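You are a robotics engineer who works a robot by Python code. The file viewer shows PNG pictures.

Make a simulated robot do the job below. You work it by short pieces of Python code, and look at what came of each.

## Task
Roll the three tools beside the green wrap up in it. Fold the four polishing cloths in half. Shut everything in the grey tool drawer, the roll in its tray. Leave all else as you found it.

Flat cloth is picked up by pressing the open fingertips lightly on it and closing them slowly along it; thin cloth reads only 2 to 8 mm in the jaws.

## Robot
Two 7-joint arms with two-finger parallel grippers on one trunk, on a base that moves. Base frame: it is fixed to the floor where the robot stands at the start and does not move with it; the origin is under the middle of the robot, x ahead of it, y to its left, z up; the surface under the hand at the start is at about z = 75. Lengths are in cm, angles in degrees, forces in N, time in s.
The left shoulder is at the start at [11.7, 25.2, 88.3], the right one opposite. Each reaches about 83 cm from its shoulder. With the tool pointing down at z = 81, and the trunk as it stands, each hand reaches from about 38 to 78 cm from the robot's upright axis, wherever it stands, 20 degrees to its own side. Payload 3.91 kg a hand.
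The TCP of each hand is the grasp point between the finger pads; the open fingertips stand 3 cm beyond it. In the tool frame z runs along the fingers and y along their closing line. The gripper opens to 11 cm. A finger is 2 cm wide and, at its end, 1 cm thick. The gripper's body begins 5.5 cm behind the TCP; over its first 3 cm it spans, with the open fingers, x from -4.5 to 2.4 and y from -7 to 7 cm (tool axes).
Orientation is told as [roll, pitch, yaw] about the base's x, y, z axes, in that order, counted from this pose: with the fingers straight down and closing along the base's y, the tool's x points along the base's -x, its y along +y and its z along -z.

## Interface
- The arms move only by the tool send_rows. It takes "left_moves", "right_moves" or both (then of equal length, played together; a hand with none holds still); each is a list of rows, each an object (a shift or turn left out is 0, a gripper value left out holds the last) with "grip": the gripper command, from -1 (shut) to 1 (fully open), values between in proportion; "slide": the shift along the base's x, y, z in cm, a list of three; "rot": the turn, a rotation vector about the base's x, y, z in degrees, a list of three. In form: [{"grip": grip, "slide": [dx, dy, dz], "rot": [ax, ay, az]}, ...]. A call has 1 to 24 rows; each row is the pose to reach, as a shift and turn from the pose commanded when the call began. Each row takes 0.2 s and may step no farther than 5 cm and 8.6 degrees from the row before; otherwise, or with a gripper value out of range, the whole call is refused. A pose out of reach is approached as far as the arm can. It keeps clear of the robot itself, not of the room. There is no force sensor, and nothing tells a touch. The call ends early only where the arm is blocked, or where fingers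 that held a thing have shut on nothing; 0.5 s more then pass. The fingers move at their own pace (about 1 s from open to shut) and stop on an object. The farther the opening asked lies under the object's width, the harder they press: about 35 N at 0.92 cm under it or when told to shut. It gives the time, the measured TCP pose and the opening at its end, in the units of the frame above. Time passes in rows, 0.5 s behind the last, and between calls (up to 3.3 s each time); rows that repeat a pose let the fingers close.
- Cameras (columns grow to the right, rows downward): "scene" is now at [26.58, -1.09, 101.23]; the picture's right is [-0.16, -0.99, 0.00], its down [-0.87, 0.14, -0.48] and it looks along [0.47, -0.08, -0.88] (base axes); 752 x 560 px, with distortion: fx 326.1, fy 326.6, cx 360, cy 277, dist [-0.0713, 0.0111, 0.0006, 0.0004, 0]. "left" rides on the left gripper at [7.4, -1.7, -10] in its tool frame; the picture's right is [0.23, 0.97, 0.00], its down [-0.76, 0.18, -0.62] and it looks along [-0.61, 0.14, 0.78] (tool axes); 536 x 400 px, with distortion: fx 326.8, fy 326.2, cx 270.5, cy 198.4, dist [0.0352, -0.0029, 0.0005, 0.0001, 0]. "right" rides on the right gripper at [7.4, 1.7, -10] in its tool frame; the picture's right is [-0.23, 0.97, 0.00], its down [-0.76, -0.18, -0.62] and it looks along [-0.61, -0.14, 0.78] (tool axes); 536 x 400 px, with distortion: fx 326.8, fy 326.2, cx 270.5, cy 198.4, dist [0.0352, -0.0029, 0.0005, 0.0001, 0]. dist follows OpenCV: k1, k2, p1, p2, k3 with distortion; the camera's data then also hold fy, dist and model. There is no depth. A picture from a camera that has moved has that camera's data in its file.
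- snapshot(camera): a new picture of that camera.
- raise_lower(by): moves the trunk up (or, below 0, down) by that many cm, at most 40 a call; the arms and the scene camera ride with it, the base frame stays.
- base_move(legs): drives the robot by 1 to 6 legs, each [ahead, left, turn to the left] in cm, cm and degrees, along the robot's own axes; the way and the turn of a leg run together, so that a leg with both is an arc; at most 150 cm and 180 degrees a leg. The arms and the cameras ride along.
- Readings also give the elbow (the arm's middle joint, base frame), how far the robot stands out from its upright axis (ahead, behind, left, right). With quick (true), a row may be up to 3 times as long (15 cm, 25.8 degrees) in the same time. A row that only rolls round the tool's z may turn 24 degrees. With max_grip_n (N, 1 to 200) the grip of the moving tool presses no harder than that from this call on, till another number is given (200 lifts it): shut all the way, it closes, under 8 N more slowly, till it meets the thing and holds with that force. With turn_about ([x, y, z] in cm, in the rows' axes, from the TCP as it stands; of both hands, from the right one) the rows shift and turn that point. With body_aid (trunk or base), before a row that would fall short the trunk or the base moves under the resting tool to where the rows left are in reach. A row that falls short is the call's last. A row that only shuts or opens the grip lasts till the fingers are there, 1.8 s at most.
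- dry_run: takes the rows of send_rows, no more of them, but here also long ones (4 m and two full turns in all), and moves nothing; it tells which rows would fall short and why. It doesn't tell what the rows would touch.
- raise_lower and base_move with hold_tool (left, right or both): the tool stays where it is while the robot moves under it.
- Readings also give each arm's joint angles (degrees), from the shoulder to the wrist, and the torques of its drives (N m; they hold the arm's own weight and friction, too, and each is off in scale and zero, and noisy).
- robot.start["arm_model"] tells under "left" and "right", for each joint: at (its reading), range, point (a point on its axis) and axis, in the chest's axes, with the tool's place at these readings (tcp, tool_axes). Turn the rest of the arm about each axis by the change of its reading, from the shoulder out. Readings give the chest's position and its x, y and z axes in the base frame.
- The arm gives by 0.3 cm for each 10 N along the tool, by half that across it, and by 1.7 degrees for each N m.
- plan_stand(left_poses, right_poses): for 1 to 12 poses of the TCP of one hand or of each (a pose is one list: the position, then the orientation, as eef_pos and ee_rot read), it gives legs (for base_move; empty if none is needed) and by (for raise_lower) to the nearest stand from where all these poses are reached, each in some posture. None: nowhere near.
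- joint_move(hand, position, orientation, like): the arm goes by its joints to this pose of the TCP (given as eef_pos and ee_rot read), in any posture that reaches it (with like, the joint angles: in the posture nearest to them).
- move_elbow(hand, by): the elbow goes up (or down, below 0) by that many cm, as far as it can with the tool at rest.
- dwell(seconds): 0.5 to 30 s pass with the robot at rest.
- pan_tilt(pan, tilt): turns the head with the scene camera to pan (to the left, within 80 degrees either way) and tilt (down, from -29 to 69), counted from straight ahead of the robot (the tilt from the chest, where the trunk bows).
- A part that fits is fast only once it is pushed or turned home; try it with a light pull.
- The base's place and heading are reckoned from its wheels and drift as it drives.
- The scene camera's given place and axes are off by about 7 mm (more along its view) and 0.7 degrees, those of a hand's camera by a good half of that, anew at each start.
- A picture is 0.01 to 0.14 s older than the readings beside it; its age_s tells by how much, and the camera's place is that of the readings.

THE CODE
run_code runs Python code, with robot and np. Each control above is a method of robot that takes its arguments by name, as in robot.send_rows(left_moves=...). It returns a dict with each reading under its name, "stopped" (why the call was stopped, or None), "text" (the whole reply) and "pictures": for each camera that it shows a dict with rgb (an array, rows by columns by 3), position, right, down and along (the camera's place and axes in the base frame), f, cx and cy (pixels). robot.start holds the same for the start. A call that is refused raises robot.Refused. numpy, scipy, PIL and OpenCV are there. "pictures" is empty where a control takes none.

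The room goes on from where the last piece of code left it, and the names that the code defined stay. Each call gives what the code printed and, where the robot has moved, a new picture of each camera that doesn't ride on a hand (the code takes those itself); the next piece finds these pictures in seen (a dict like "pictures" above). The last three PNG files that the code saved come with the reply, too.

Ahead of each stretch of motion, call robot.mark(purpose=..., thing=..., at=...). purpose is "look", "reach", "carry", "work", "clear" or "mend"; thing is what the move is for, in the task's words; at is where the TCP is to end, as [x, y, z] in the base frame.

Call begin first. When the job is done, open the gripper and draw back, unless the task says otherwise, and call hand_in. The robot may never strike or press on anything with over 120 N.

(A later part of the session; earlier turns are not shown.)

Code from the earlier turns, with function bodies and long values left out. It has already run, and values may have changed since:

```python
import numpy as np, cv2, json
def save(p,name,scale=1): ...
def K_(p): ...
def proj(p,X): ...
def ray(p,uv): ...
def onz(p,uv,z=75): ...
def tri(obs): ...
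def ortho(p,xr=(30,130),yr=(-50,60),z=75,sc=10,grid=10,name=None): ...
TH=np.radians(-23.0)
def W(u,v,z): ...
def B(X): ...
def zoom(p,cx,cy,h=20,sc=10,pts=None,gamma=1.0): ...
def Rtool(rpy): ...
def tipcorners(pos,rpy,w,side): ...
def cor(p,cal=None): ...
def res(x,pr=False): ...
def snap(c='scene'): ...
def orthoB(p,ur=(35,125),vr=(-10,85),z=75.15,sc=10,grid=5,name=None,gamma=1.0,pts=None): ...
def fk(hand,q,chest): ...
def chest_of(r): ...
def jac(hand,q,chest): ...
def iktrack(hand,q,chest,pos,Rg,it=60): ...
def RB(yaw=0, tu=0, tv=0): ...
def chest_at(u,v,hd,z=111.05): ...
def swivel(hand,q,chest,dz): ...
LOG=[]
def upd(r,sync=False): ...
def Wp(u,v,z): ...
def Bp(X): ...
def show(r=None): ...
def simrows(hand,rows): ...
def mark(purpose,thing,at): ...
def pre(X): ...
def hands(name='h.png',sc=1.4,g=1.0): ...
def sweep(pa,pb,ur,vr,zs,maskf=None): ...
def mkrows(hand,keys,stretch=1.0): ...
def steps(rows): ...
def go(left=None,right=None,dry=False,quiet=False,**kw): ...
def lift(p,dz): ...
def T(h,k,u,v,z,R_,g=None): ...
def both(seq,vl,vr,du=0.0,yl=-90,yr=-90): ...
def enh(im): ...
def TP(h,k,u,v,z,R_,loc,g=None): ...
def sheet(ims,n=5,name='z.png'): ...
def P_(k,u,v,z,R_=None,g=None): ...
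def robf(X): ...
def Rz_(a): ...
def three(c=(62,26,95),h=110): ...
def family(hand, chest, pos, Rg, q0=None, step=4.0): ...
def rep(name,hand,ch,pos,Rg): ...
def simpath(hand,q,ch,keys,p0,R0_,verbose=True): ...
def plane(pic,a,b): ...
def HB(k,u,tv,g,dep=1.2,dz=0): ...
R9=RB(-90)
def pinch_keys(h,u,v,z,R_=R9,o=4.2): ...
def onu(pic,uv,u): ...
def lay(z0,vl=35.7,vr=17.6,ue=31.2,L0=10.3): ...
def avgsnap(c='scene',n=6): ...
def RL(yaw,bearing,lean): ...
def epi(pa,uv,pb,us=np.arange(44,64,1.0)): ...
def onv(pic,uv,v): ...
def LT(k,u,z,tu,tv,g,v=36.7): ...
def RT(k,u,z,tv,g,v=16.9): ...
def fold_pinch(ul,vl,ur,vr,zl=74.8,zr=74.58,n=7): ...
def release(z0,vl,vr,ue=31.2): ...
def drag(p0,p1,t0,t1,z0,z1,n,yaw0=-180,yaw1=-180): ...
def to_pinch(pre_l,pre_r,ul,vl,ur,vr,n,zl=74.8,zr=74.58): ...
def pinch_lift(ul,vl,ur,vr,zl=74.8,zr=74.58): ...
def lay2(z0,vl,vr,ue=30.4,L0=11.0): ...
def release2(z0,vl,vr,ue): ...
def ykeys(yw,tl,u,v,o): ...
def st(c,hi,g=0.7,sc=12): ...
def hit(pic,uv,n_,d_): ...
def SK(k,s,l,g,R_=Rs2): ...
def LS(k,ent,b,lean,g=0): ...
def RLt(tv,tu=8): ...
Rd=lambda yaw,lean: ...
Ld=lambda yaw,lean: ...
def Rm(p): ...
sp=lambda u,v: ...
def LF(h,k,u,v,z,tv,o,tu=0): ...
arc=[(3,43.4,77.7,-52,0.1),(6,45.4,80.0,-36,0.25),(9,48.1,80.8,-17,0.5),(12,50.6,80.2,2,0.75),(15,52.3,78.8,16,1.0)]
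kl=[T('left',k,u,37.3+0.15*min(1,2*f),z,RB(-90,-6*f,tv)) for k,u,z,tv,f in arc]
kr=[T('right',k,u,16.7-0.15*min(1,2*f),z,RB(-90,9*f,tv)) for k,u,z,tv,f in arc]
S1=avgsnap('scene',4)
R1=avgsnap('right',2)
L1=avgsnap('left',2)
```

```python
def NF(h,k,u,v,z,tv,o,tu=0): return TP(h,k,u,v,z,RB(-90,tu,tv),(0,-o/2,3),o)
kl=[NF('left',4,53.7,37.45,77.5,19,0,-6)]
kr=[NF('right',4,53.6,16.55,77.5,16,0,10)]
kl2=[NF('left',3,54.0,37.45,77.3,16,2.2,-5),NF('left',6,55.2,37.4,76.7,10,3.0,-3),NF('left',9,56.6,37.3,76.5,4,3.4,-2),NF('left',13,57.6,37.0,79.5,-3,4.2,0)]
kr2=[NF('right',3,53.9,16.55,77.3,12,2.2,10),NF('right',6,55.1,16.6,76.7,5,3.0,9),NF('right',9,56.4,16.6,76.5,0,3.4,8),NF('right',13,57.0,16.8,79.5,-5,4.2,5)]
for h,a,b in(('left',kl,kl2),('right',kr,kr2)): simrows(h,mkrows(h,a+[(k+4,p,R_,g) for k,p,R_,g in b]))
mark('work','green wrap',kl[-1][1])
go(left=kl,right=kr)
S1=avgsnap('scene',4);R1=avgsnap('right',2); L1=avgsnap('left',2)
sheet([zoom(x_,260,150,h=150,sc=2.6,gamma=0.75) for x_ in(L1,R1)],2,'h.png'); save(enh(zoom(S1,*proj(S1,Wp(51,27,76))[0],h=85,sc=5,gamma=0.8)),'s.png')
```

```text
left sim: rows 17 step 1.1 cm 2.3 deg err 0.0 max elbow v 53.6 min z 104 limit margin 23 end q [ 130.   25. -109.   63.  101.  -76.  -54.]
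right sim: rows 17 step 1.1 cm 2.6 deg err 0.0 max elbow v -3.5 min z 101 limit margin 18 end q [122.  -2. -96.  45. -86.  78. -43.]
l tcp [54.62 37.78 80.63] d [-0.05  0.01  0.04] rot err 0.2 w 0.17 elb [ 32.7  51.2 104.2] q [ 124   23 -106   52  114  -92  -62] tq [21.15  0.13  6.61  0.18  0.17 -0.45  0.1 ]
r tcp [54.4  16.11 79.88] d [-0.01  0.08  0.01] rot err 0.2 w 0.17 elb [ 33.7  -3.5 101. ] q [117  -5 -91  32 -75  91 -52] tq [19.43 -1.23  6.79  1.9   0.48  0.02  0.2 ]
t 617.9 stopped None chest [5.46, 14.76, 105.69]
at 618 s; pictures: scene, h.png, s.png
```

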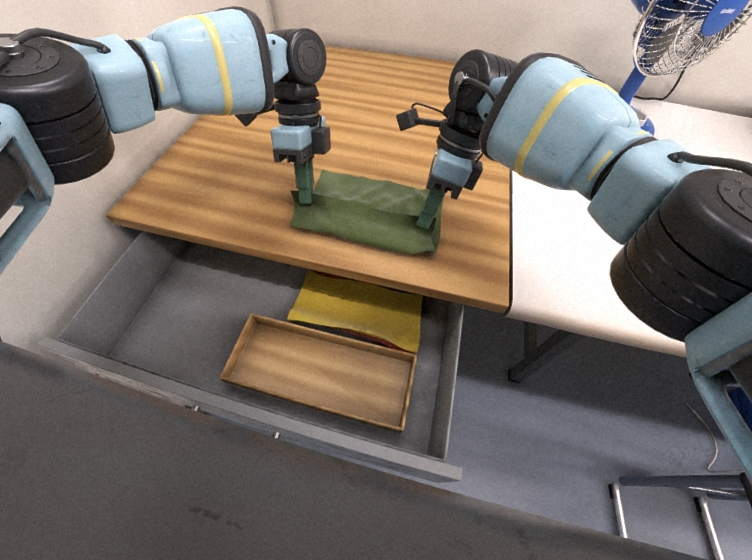

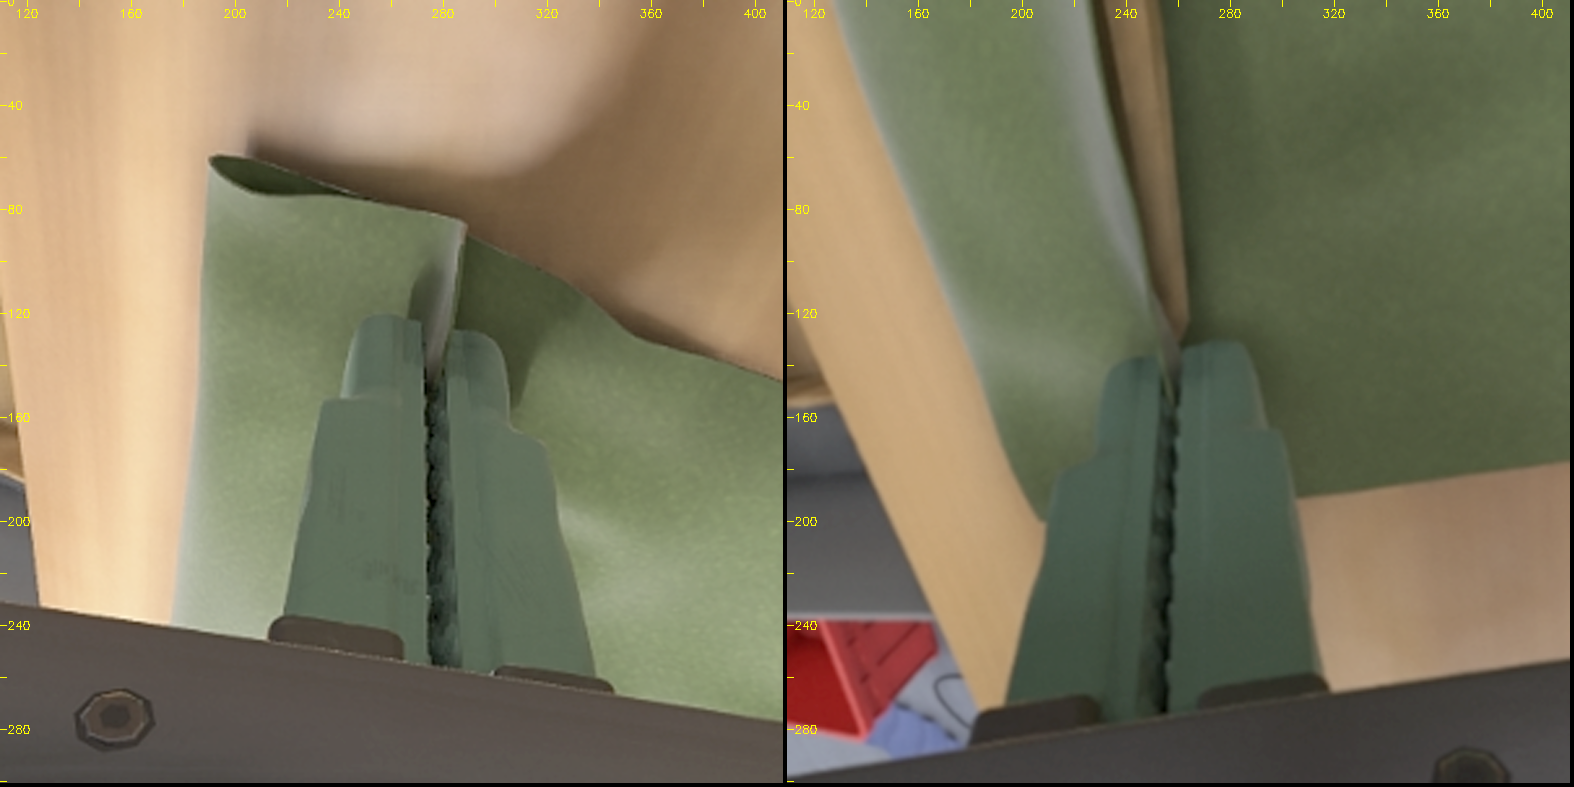

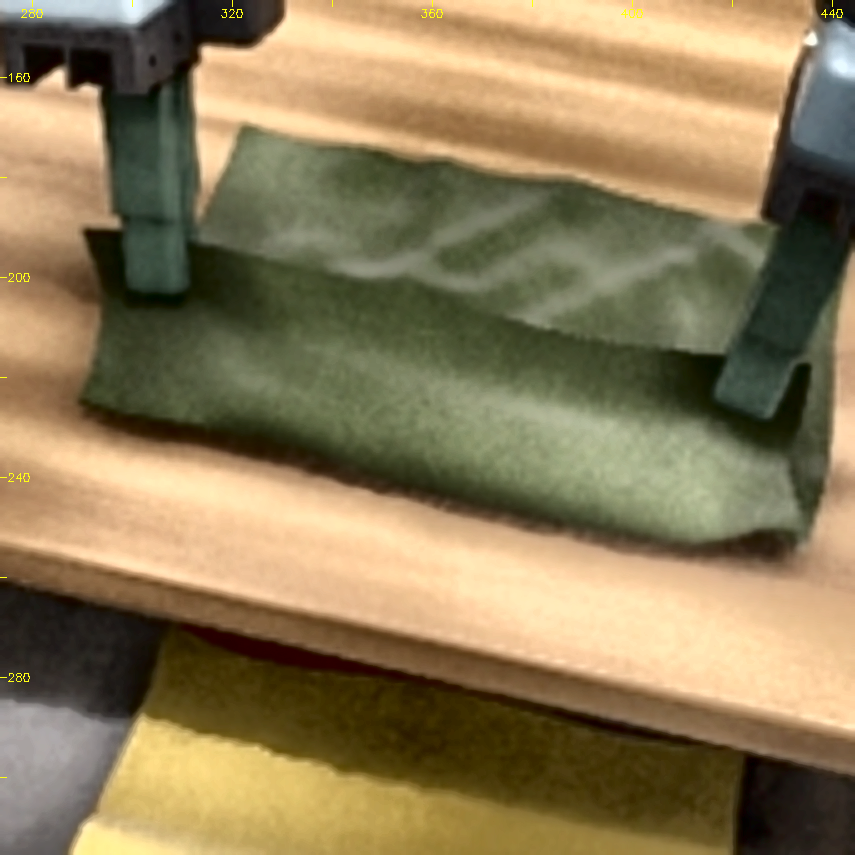

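```python
mark('work','green wrap',kl2[-2][1])
go(left=kl2,right=kr2)
S1=avgsnap('scene',4);R1=avgsnap('right',2); L1=avgsnap('left',2)
sheet([zoom(x_,240,150,h=150,sc=2.6,gamma=0.75) for x_ in(L1,R1)],2,'h.png'); save(enh(zoom(S1,*proj(S1,Wp(53,27,76))[0],h=85,sc=5,gamma=0.8)),'s.png')
orthoB(S1,(42,70),(8,45),z=75.3,sc=24,grid=2,name='b.png',gamma=0.7);
```

```text
l tcp [59.56 36.97 82.92] d [ 0.02 -0.03  0.04] rot err 0.2 w 4.26 elb [ 32.3  52.2 107.3] q [ 130   24 -109   62  101  -76  -54] tq [21.37  0.35  7.6  -0.1   0.02 -0.06  0.07]
r tcp [58.87 16.55 82.19] d [ 0.04  0.01 -0.  ] rot err 0.2 w 4.28 elb [ 34.2  -5.5 103.6] q [122  -2 -96  46 -87  78 -43] tq [18.53 -1.69  8.7   0.48  0.23 -0.13  0.18]
t 621.0 stopped None chest [5.47, 14.75, 105.71]
at 621 s; pictures: scene, h.png, s.png, b.png
```

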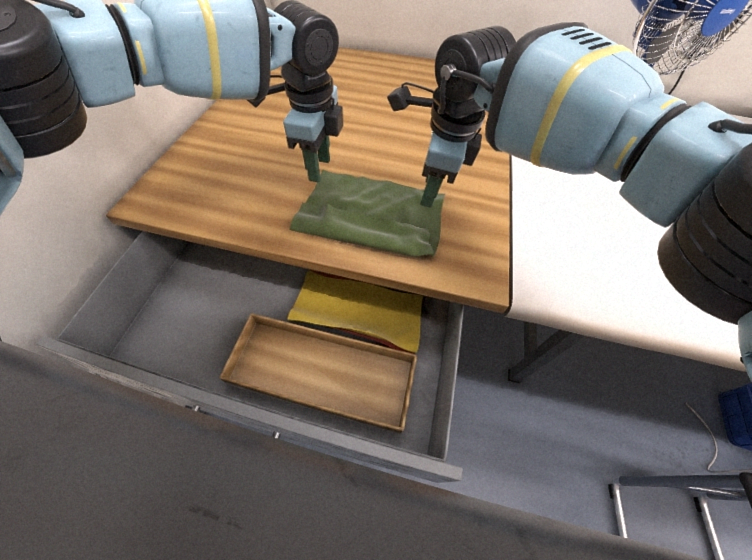

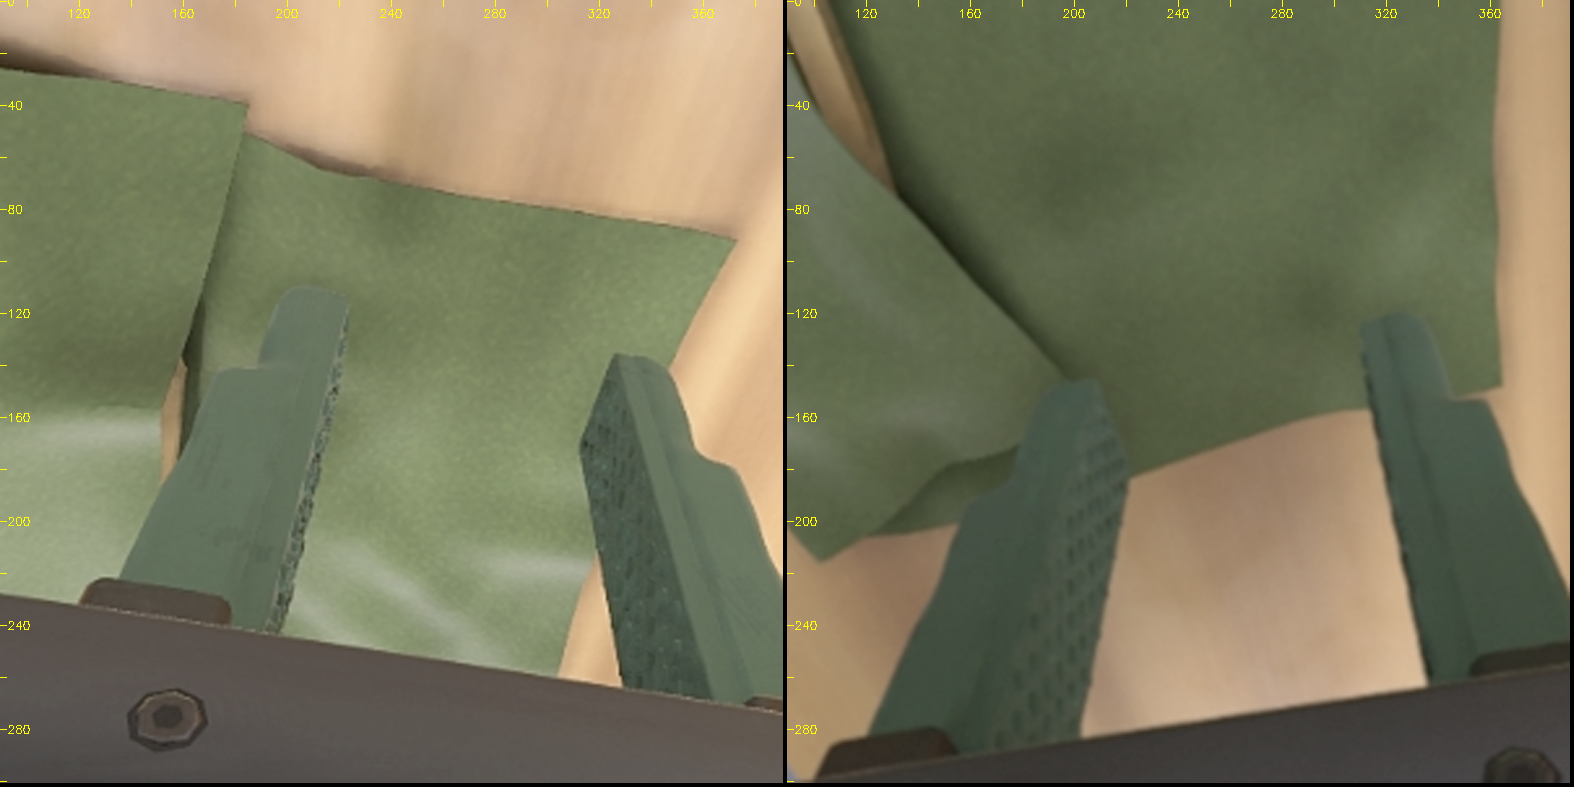

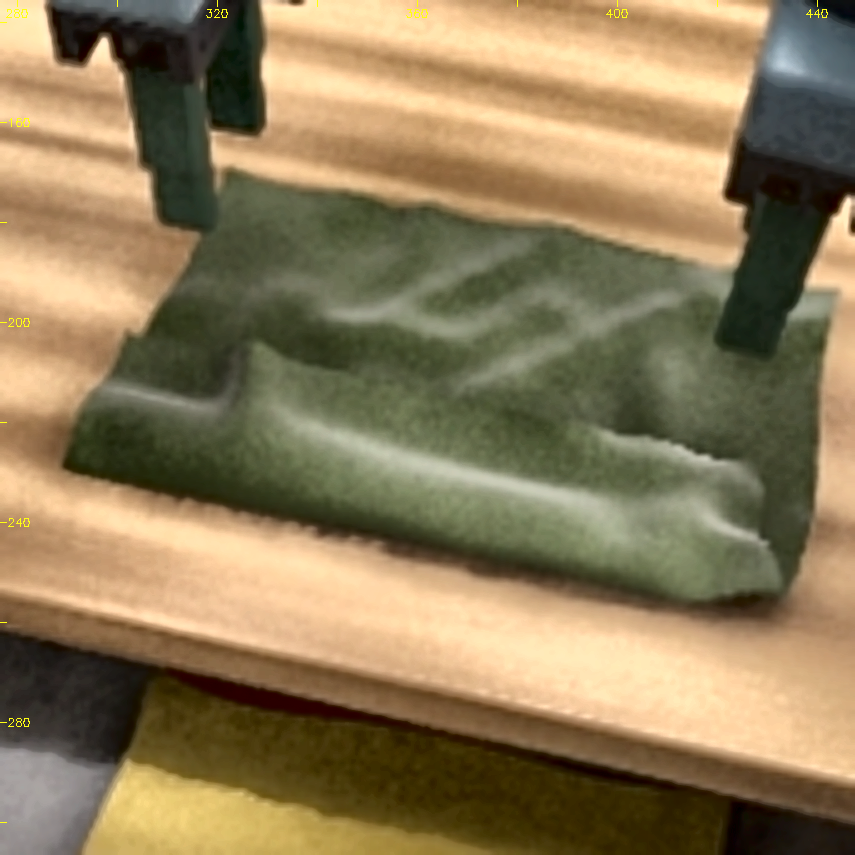

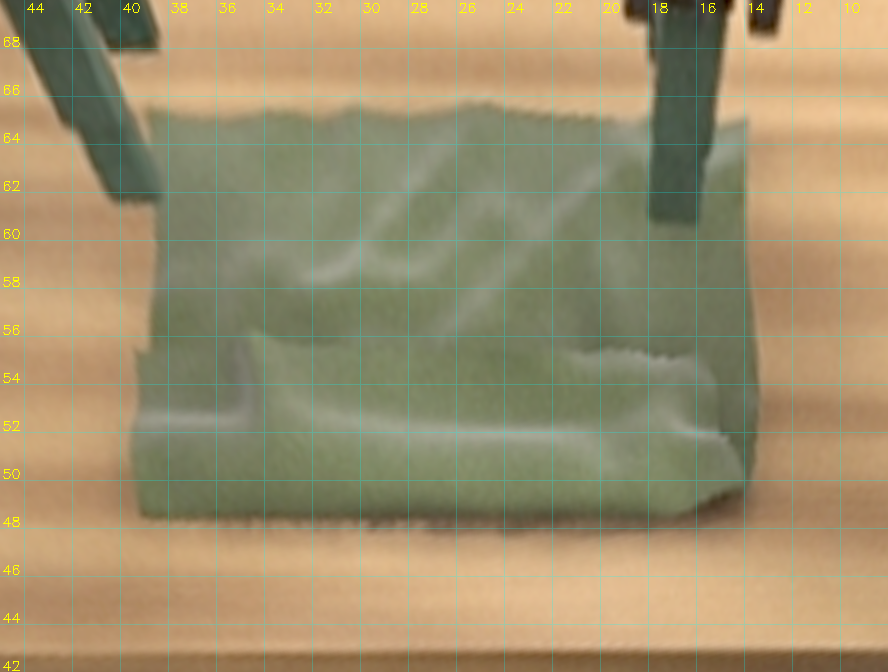

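```python
print(LOG[-1])
print(robot.plan_stand(left_poses=[list(Wp(62,36.5,78.1))+[0,0,np.degrees(TH)-90]],right_poses=[list(Wp(61.7,16.8,77.1))+[0,0,np.degrees(TH)-90]]))
Rq=lift(R1,0.5)
a=orthoB(L1,(52,70),(30,43),z=75.3,sc=36,grid=1,gamma=0.8); b=orthoB(Rq,(52,70),(10,23),z=75.3,sc=36,grid=1,gamma=0.8); sheet([a,b],2,'c.png')
```

```text
time: 621.0
left_eef_pos: [69.27, 10.76, 82.92]
left_ee_rot: [2.8, 0.0, -113.0]
left_width: 4.26
left_joint angles: [129.8, 24.4, -108.9, 62.3, 101.4, -76.4, -54.2]
left_joint torques: [21.37, 0.35, 7.6, -0.1, 0.02, -0.06, 0.07]
left_elbow: [50.1, 35.39, 107.3]
right_eef_pos: [60.66, -7.77, 82.19]
right_ee_rot: [5.2, 5.1, -112.6]
right_width: 4.28
right_joint angles: [122.1, -1.6, -96.2, 45.6, -86.8, 77.6, -42.9]
right_joint torques: [18.53, -1.69, 8.7, 0.48, 0.23, -0.13, 0.18]
right_elbow: [29.31, -18.41, 103.59]
left joints allow a turn about the tool's z of: [110.0, -230.0]
right joints allow a turn about the tool's z of: [210.0, -120.0]
trunk travel left (down, up): [-30.8, 20.7]
robot x, y, heading: [-0.31, 17.43, -23.0]
stands out: [72.0, 31.0, 44.0, 31.0]
chest position: [5.47, 14.75, 105.71]
chest axes: [[0.7707, -0.3259, -0.5475], [0.3895, 0.921, 0.0], [0.5042, -0.2133, 0.8368]]
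head pan, tilt: [15.1, 56.0]
{'stopped': None, 'text': 'legs: [[15.0, 7.5, 0.0]]\nby: 0.0', 'legs': [[15.0, 7.5, 0.0]], 'by': 0.0, 'pictures': {}}
at 621 s; pictures: scene, c.png
```

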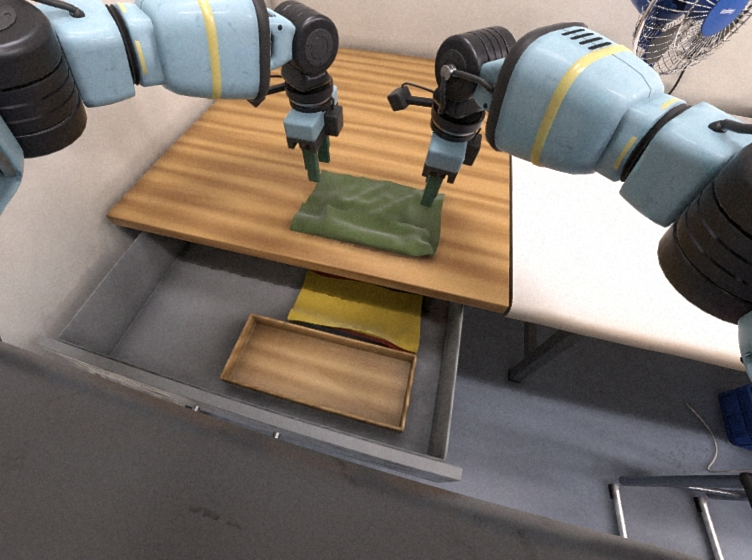

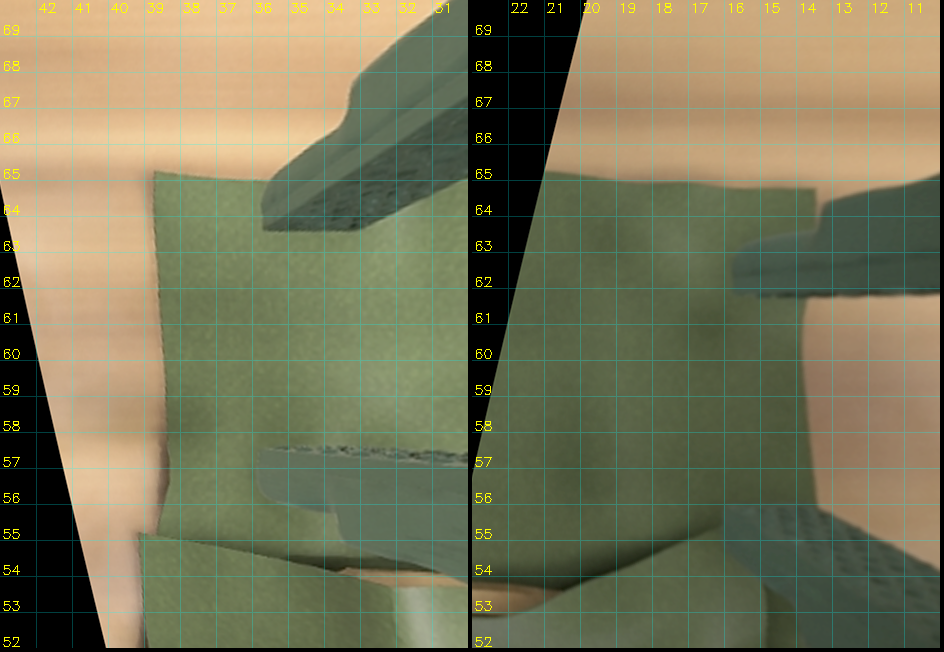

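```python
mark('reach','green wrap',Wp(61.7,16.6,77.1))
r=robot.base_move(legs=[[3.2,0,0]]); upd(r,True); print(r['text']); show()
R1=avgsnap('right',2); L1=avgsnap('left',2); Rq=lift(R1,0.5); S1=avgsnap('scene',3)
a=orthoB(L1,(52,70),(30,43),z=75.3,sc=36,grid=1,gamma=0.8); b=orthoB(Rq,(52,70),(10,23),z=75.3,sc=36,grid=1,gamma=0.8); sheet([a,b],2,'c.png')
orthoB(S1,(40,70),(8,45),z=75.3,sc=24,grid=2,name='b.png',gamma=0.7);
```

```text
time: 622.4
left_eef_pos: [72.14, 9.66, 82.89]
left_ee_rot: [3.1, 0.0, -113.0]
left_width: 4.26
left_joint angles: [129.8, 24.7, -109.0, 62.7, 101.2, -76.1, -54.0]
left_joint torques: [21.75, 0.28, 7.44, 0.46, -0.05, 0.02, 0.09]
left_elbow: [53.01, 34.29, 107.3]
right_eef_pos: [63.52, -8.93, 82.22]
right_ee_rot: [5.2, 5.1, -112.6]
right_width: 4.28
right_joint angles: [122.1, -1.6, -96.2, 45.6, -86.8, 77.6, -42.9]
right_joint torques: [19.05, -1.2, 8.64, 1.06, 0.19, -0.16, 0.22]
right_elbow: [32.2, -19.59, 103.59]
trunk travel left (down, up): [-30.8, 20.6]
robot x, y, heading: [2.45, 15.76, -22.9]
stands out: [72.0, 32.0, 44.0, 31.0]
chest position: [8.35, 13.56, 105.73]
chest axes: [[0.7712, -0.3257, -0.547], [0.389, 0.9212, 0.0], [0.5039, -0.2128, 0.8371]]
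head pan, tilt: [15.1, 56.0]
l tcp [62.63 37.08 82.89] d [0. 0. 0.] rot err 0.0 w 4.26 elb [ 35.4  52.3 107.3] q [ 130   25 -109   63  101  -76  -54] tq [21.75  0.28  7.44  0.46 -0.05  0.02  0.09]
r tcp [61.96 16.6  82.22] d [0. 0. 0.] rot err 0.0 w 4.28 elb [ 37.3  -5.5 103.6] q [122  -2 -96  46 -87  78 -43] tq [19.05 -1.2   8.64  1.06  0.19 -0.16  0.22]
t 622.4 stopped None chest [8.35, 13.56, 105.73]
at 622 s; pictures: scene, c.png, b.png
```

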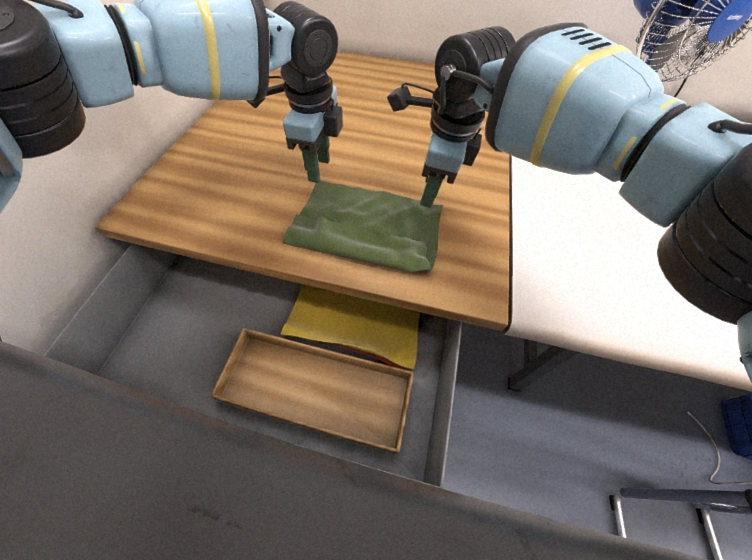

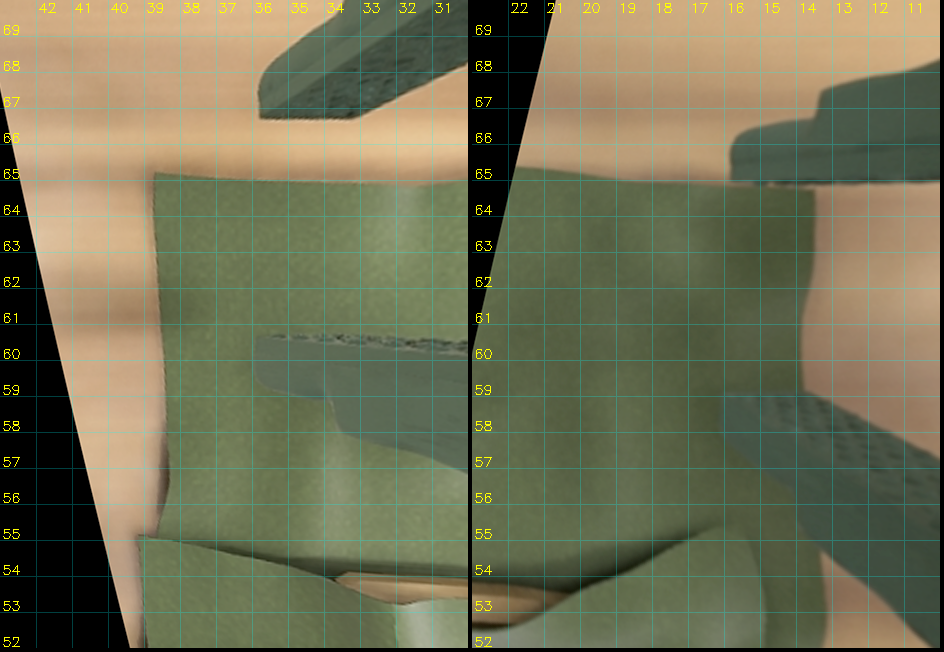

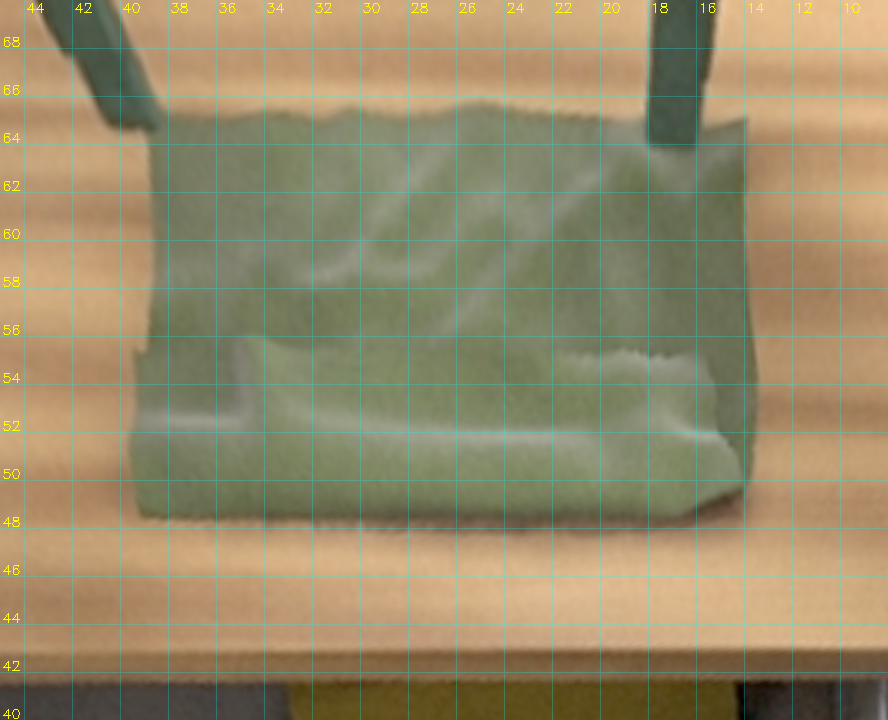

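```python
R9r=RB(-90,1.5,0)
kl=[T('left',3,61.8,36.5,77.0,R9,4.2),T('left',5,61.7,36.3,75.7,R9,4.2),T('left',7,61.7,36.3,74.8,R9,4.2)]
kr=[T('right',3,61.7,16.6,77.0,R9r,4.2),T('right',5,61.6,16.6,75.6,R9r,4.2),T('right',7,61.6,16.6,74.6,R9r,4.2)]
go(left=kl,right=kr,dry=True)
go(left=kl,right=kr)
R1=avgsnap('right',2); L1=avgsnap('left',2)
sheet([zoom(x_,268,150,h=130,sc=2.6,gamma=0.75) for x_ in(L1,R1)],2,'h.png')
```

```text
left sim: rows 7 step 1.1 cm 1.4 deg err 0.0 max elbow v 52.1 min z 105 limit margin 37 end q [ 125.   23. -110.   60.  101.  -74.  -54.]
right sim: rows 7 step 1.0 cm 2.8 deg err 0.0 max elbow v -0.9 min z 101 limit margin 13 end q [117. -10. -98.  29. -86.  80. -51.]
dry: every row is in reach
l tcp [61.75 36.27 78.42] d [ 0.05 -0.03  0.35] rot err 0.1 w 4.17 elb [ 35.9  51.3 104.6] q [ 125   23 -108   60  101  -75  -54] tq [18.37  0.73  5.62  0.56 -0.14  0.04  0.14]
r tcp [61.72 16.51 77.52] d [ 0.12 -0.01  0.39] rot err 0.4 w 4.17 elb [ 36.2  -0.8 100.8] q [117 -10 -98  29 -86  80 -51] tq [15.31 -2.01  4.54  0.77  0.3   0.18  0.15]
t 624.4 stopped None chest [8.31, 13.55, 105.73]
at 624 s; pictures: scene, h.png
```

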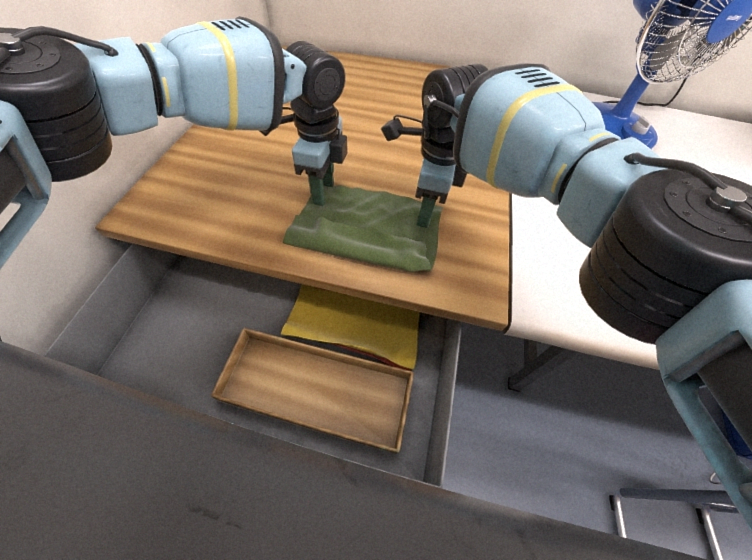

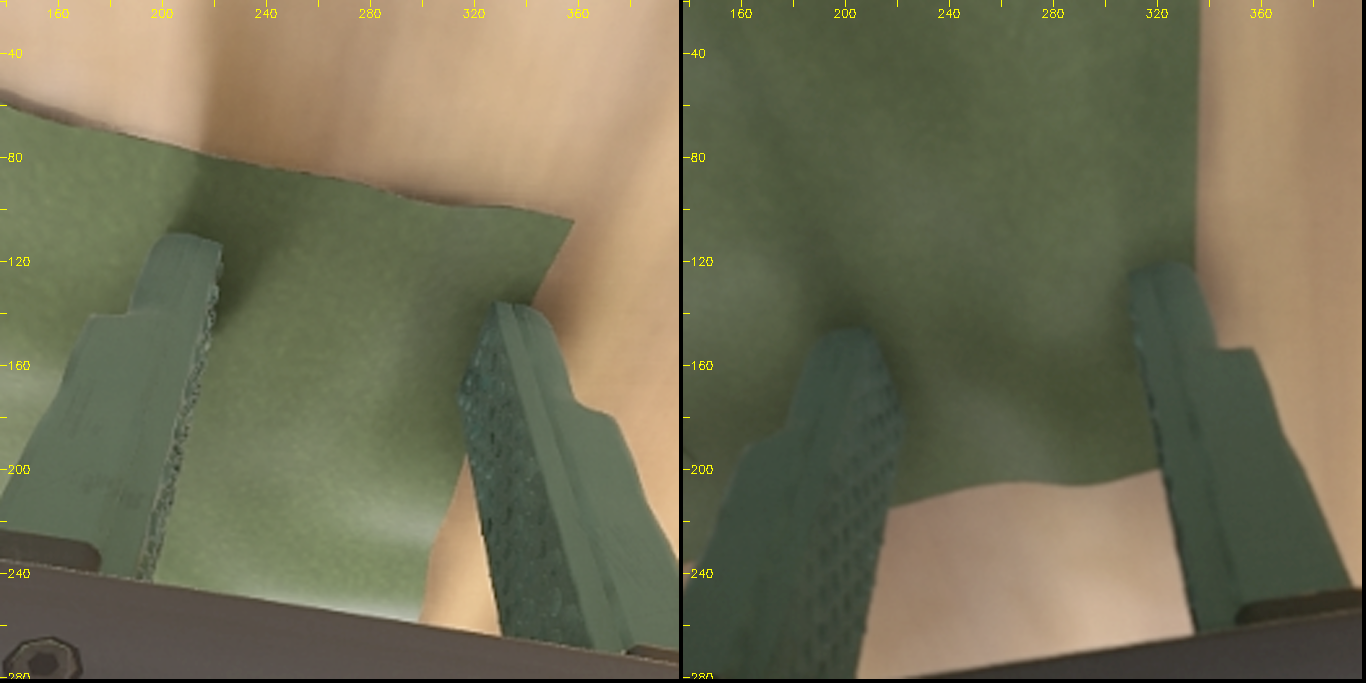

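```python
go(left=pinch_keys('left',61.7,36.3,74.75),right=pinch_keys('right',61.6,16.6,74.58,R9r),max_grip_n=25)
R1=avgsnap('right',2); L1=avgsnap('left',2); S1=avgsnap('scene',3)
sheet([zoom(x_,240,150,h=150,sc=2.6,gamma=0.75) for x_ in(L1,R1)],2,'h.png'); orthoB(S1,(40,70),(8,45),z=75.3,sc=24,grid=2,name='b.png',gamma=0.7);
```

```text
l tcp [61.73 36.25 78.42] d [ 0.03 -0.05  0.4 ] rot err 0.3 w 0.92 elb [ 35.8  51.4 104.6] q [ 125   23 -108   61  100  -75  -54] tq [18.48  0.69  5.17  0.18 -0.16 -0.14  0.11]
r tcp [61.72 16.51 77.51] d [ 0.12 -0.01  0.4 ] rot err 0.2 w 0.22 elb [ 36.2  -0.6 100.8] q [117 -10 -98  28 -86  81 -51] tq [15.57 -1.85  4.54  1.05  0.16  0.    0.21]
t 634.3 stopped None chest [8.32, 13.56, 105.73]
at 634 s; pictures: scene, h.png, b.png
```

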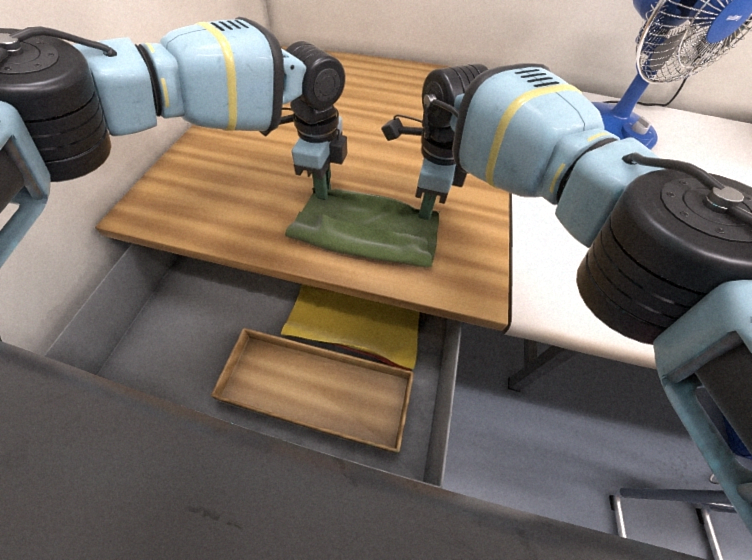

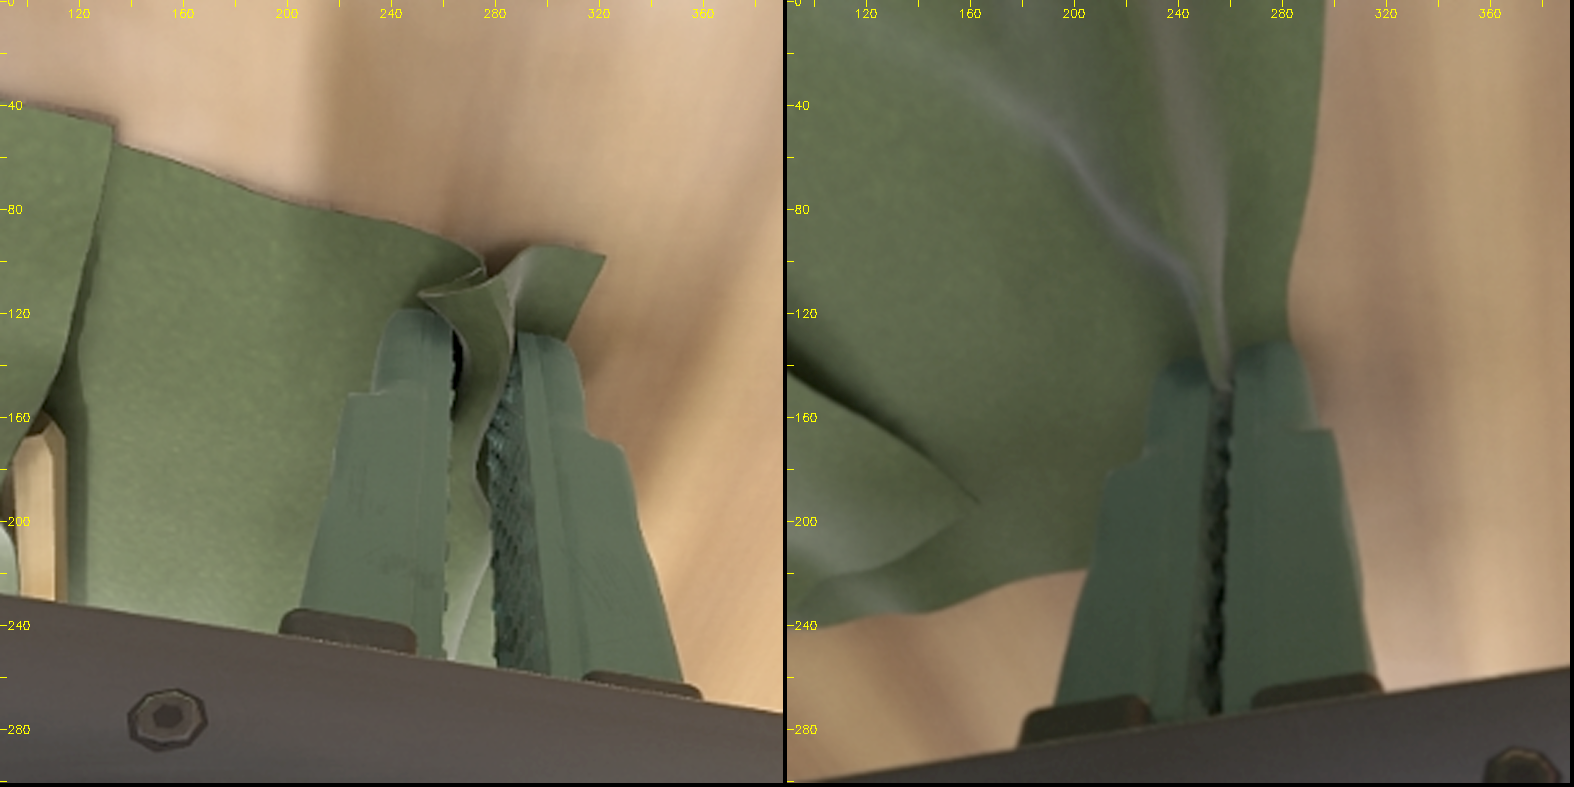

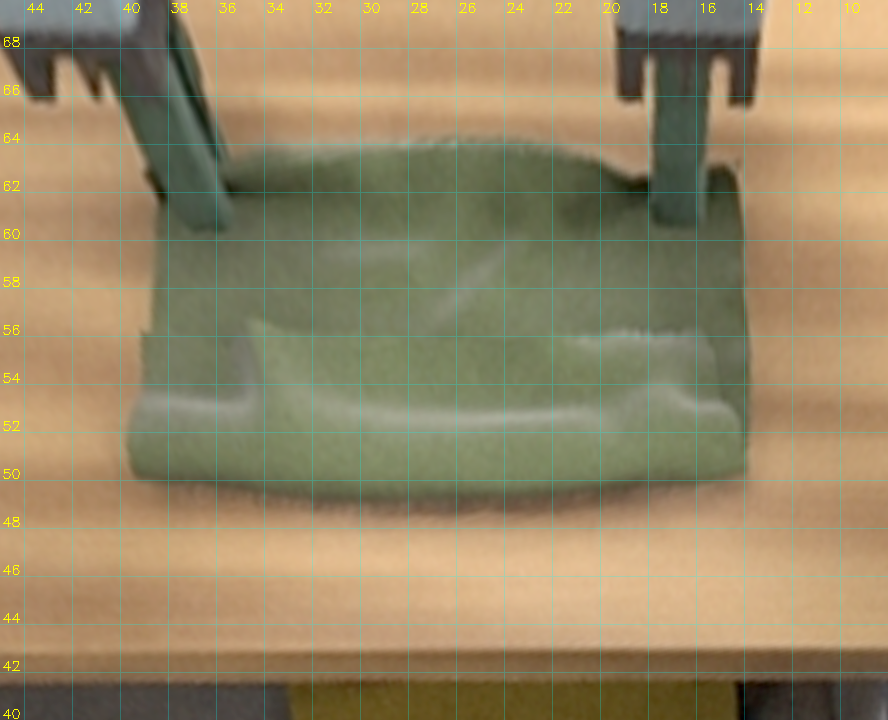

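```python
print([Bp(onz(L1,p,75.8)[0]) for p in[(114,185),(114,228),(97,228)]])
arc=[(2,61.5,76.0,-1),(5,60.4,77.7,-4),(8,58.4,80.2,-11),(11,55.2,81.5,-20)]
kl=[T('left',k,u,36.3+0.2*min(1,k/8),z,RB(-90,0,tv)) for k,u,z,tv in arc]
kr=[T('right',k,u,16.6-0.2*min(1,k/8),z,RB(-90,1.5,tv)) for k,u,z,tv in arc]
arc2=[(3,52.0,80.9,-30),(6,50.1,79.3,-39),(9,49.2,77.9,-45)]
for h,k,v in(('left',kl,36.5),('right',kr,16.4)): simrows(h,mkrows(h,k+[T(h,11+k_,u,v,z,RB(-90,0,tv)) for k_,u,z,tv in arc2]))
mark('work','green wrap',Wp(51.3,36.5,80.3))
go(left=kl,right=kr)
R1=avgsnap('right',2); L1=avgsnap('left',2); S1=avgsnap('scene',3)
sheet([zoom(x_,260,150,h=150,sc=2.6,gamma=0.75) for x_ in(L1,R1)],2,'h.png'); save(enh(zoom(S1,*proj(S1,Wp(53,27,77))[0],h=95,sc=4.5,gamma=0.8)),'s.png')
```

```text
[array([55.12, 32.72, 75.8 ]), array([54.96, 29.88, 75.8 ]), array([54.12, 29.69, 75.8 ])]
left sim: rows 20 step 1.4 cm 3.4 deg err 0.0 max elbow v 64.4 min z 105 limit margin 13 end q [ 129.   49. -120.  131.   28.  -71.   12.]
right sim: rows 20 step 1.4 cm 3.5 deg err 0.0 max elbow v -1.5 min z 101 limit margin 14 end q [ 128.    8. -116.  112. -139.   82.   27.]
l tcp [54.24 36.48 84.65] d [ 0.06 -0.02  0.06] rot err 0.3 w 0.9 elb [ 30.4  60.7 110.6] q [ 139   41 -114  104   80  -65  -24] tq [17.07 -0.72  8.84  0.08 -0.26 -0.24  0.1 ]
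r tcp [54.27 16.3  83.92] d [ 0.1  -0.02  0.07] rot err 0.4 w 0.22 elb [ 37.3 -12.7 107.2] q [ 129   11 -102   87 -103   73  -10] tq [16.22 -1.1  11.35  0.13 -0.21  0.01  0.25]
t 637.0 stopped None chest [8.43, 13.51, 105.59]
at 637 s; pictures: scene, h.png, s.png
```

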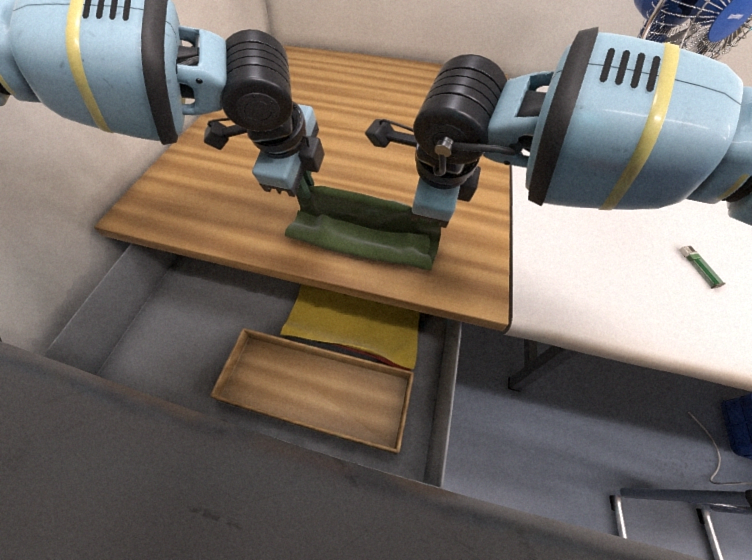

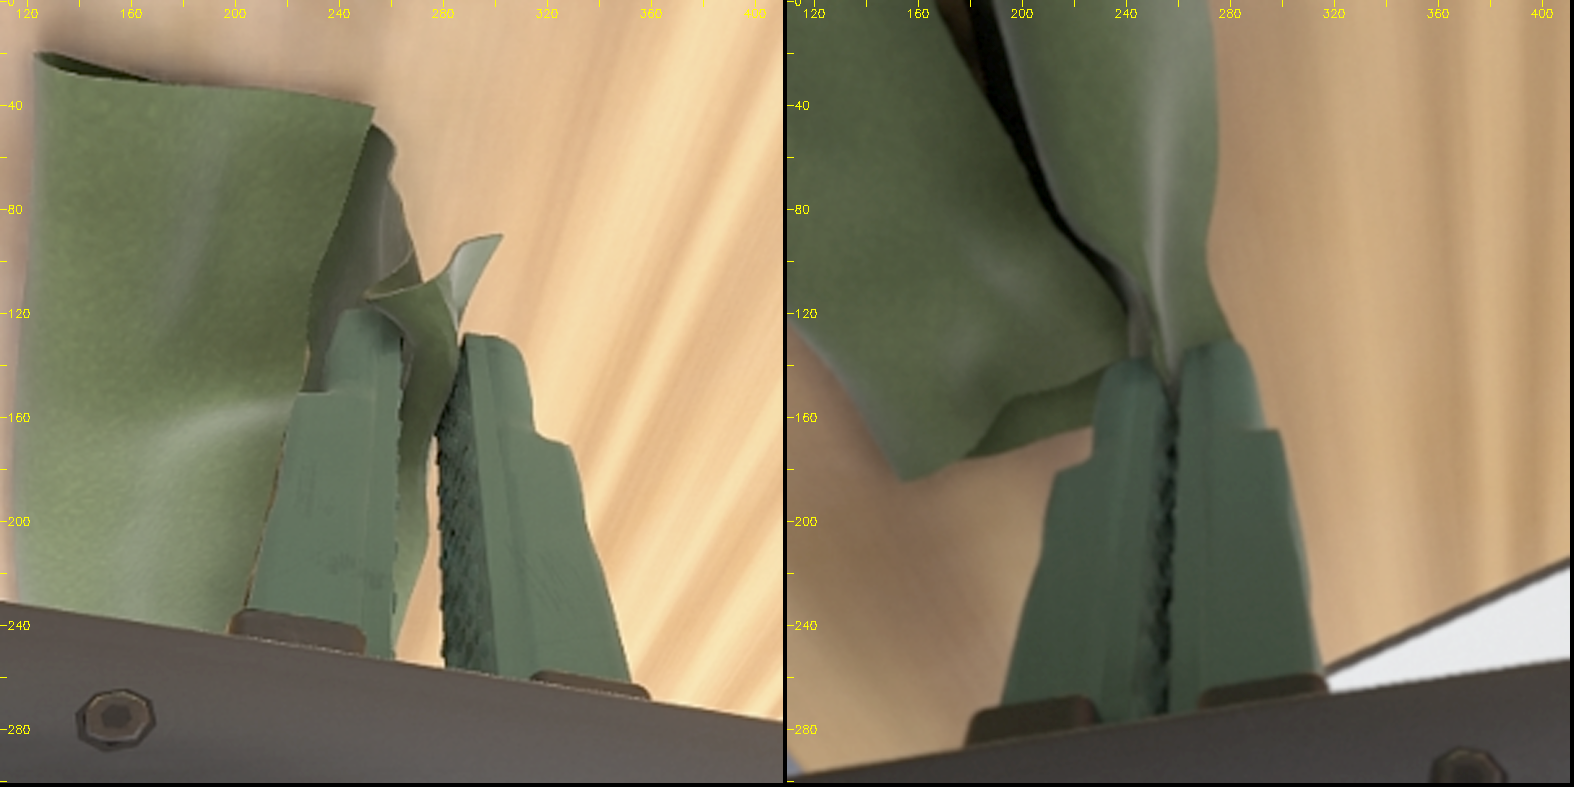

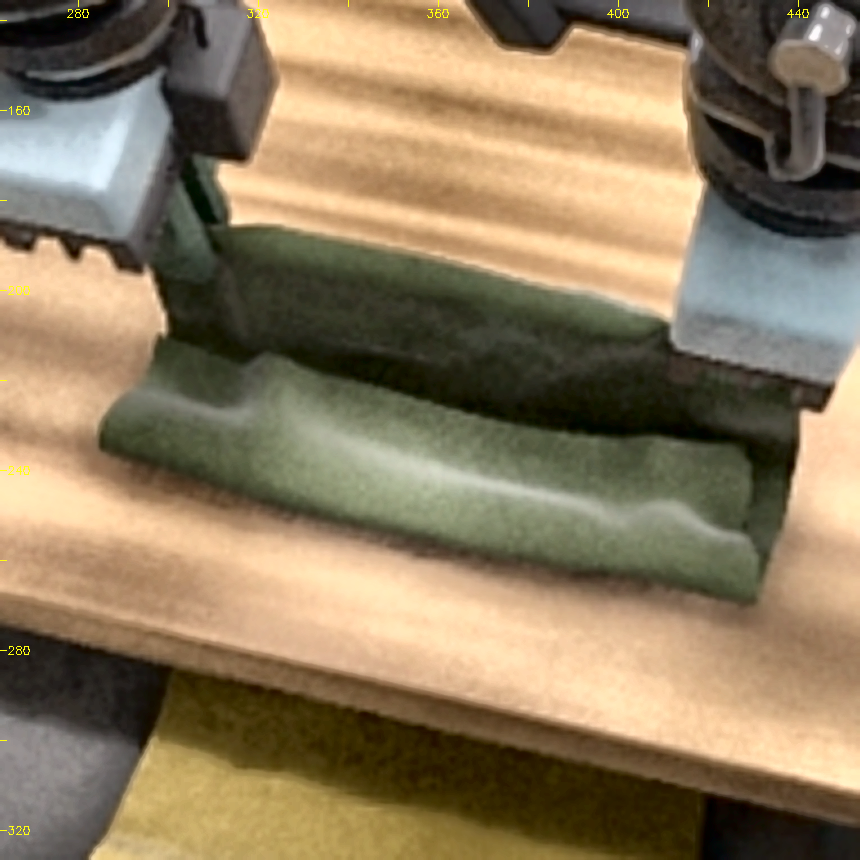

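```python
arc2=[(3,52.2,80.9,-30),(6,50.3,79.4,-40),(9,49.2,78.0,-47)]
kl=[T('left',k,u,36.5,z,RB(-90,0,tv)) for k,u,z,tv in arc2]; kr=[T('right',k,u,16.4,z,RB(-90,0,tv)) for k,u,z,tv in arc2]
go(left=kl,right=kr)
R1=avgsnap('right',2); L1=avgsnap('left',2); S1=avgsnap('scene',3)
sheet([zoom(x_,280,150,h=150,sc=2.6,gamma=0.75) for x_ in(L1,R1)],2,'h.png'); save(enh(zoom(S1,*proj(S1,Wp(52,27,77))[0],h=95,sc=4.5,gamma=0.8)),'s.png')
```

```text
l tcp [47.09 36.49 80.31] d [ 0.08 -0.01 -0.01] rot err 0.2 w 0.9 elb [ 28.   64.4 105.5] q [ 129   49 -121  132   25  -72   14] tq [13.73 -0.53  7.69  2.49 -0.62 -0.47  0.16]
r tcp [47.07 16.44 79.6 ] d [0.06 0.04 0.02] rot err 0.1 w 0.22 elb [ 37.6 -11.  106. ] q [ 128    7 -116  112 -141   83   29] tq [14.04 -1.08 10.27  0.66 -0.47  0.47  0.25]
t 639.2 stopped None chest [8.4, 13.54, 105.72]
at 639 s; pictures: scene, h.png, s.png
```

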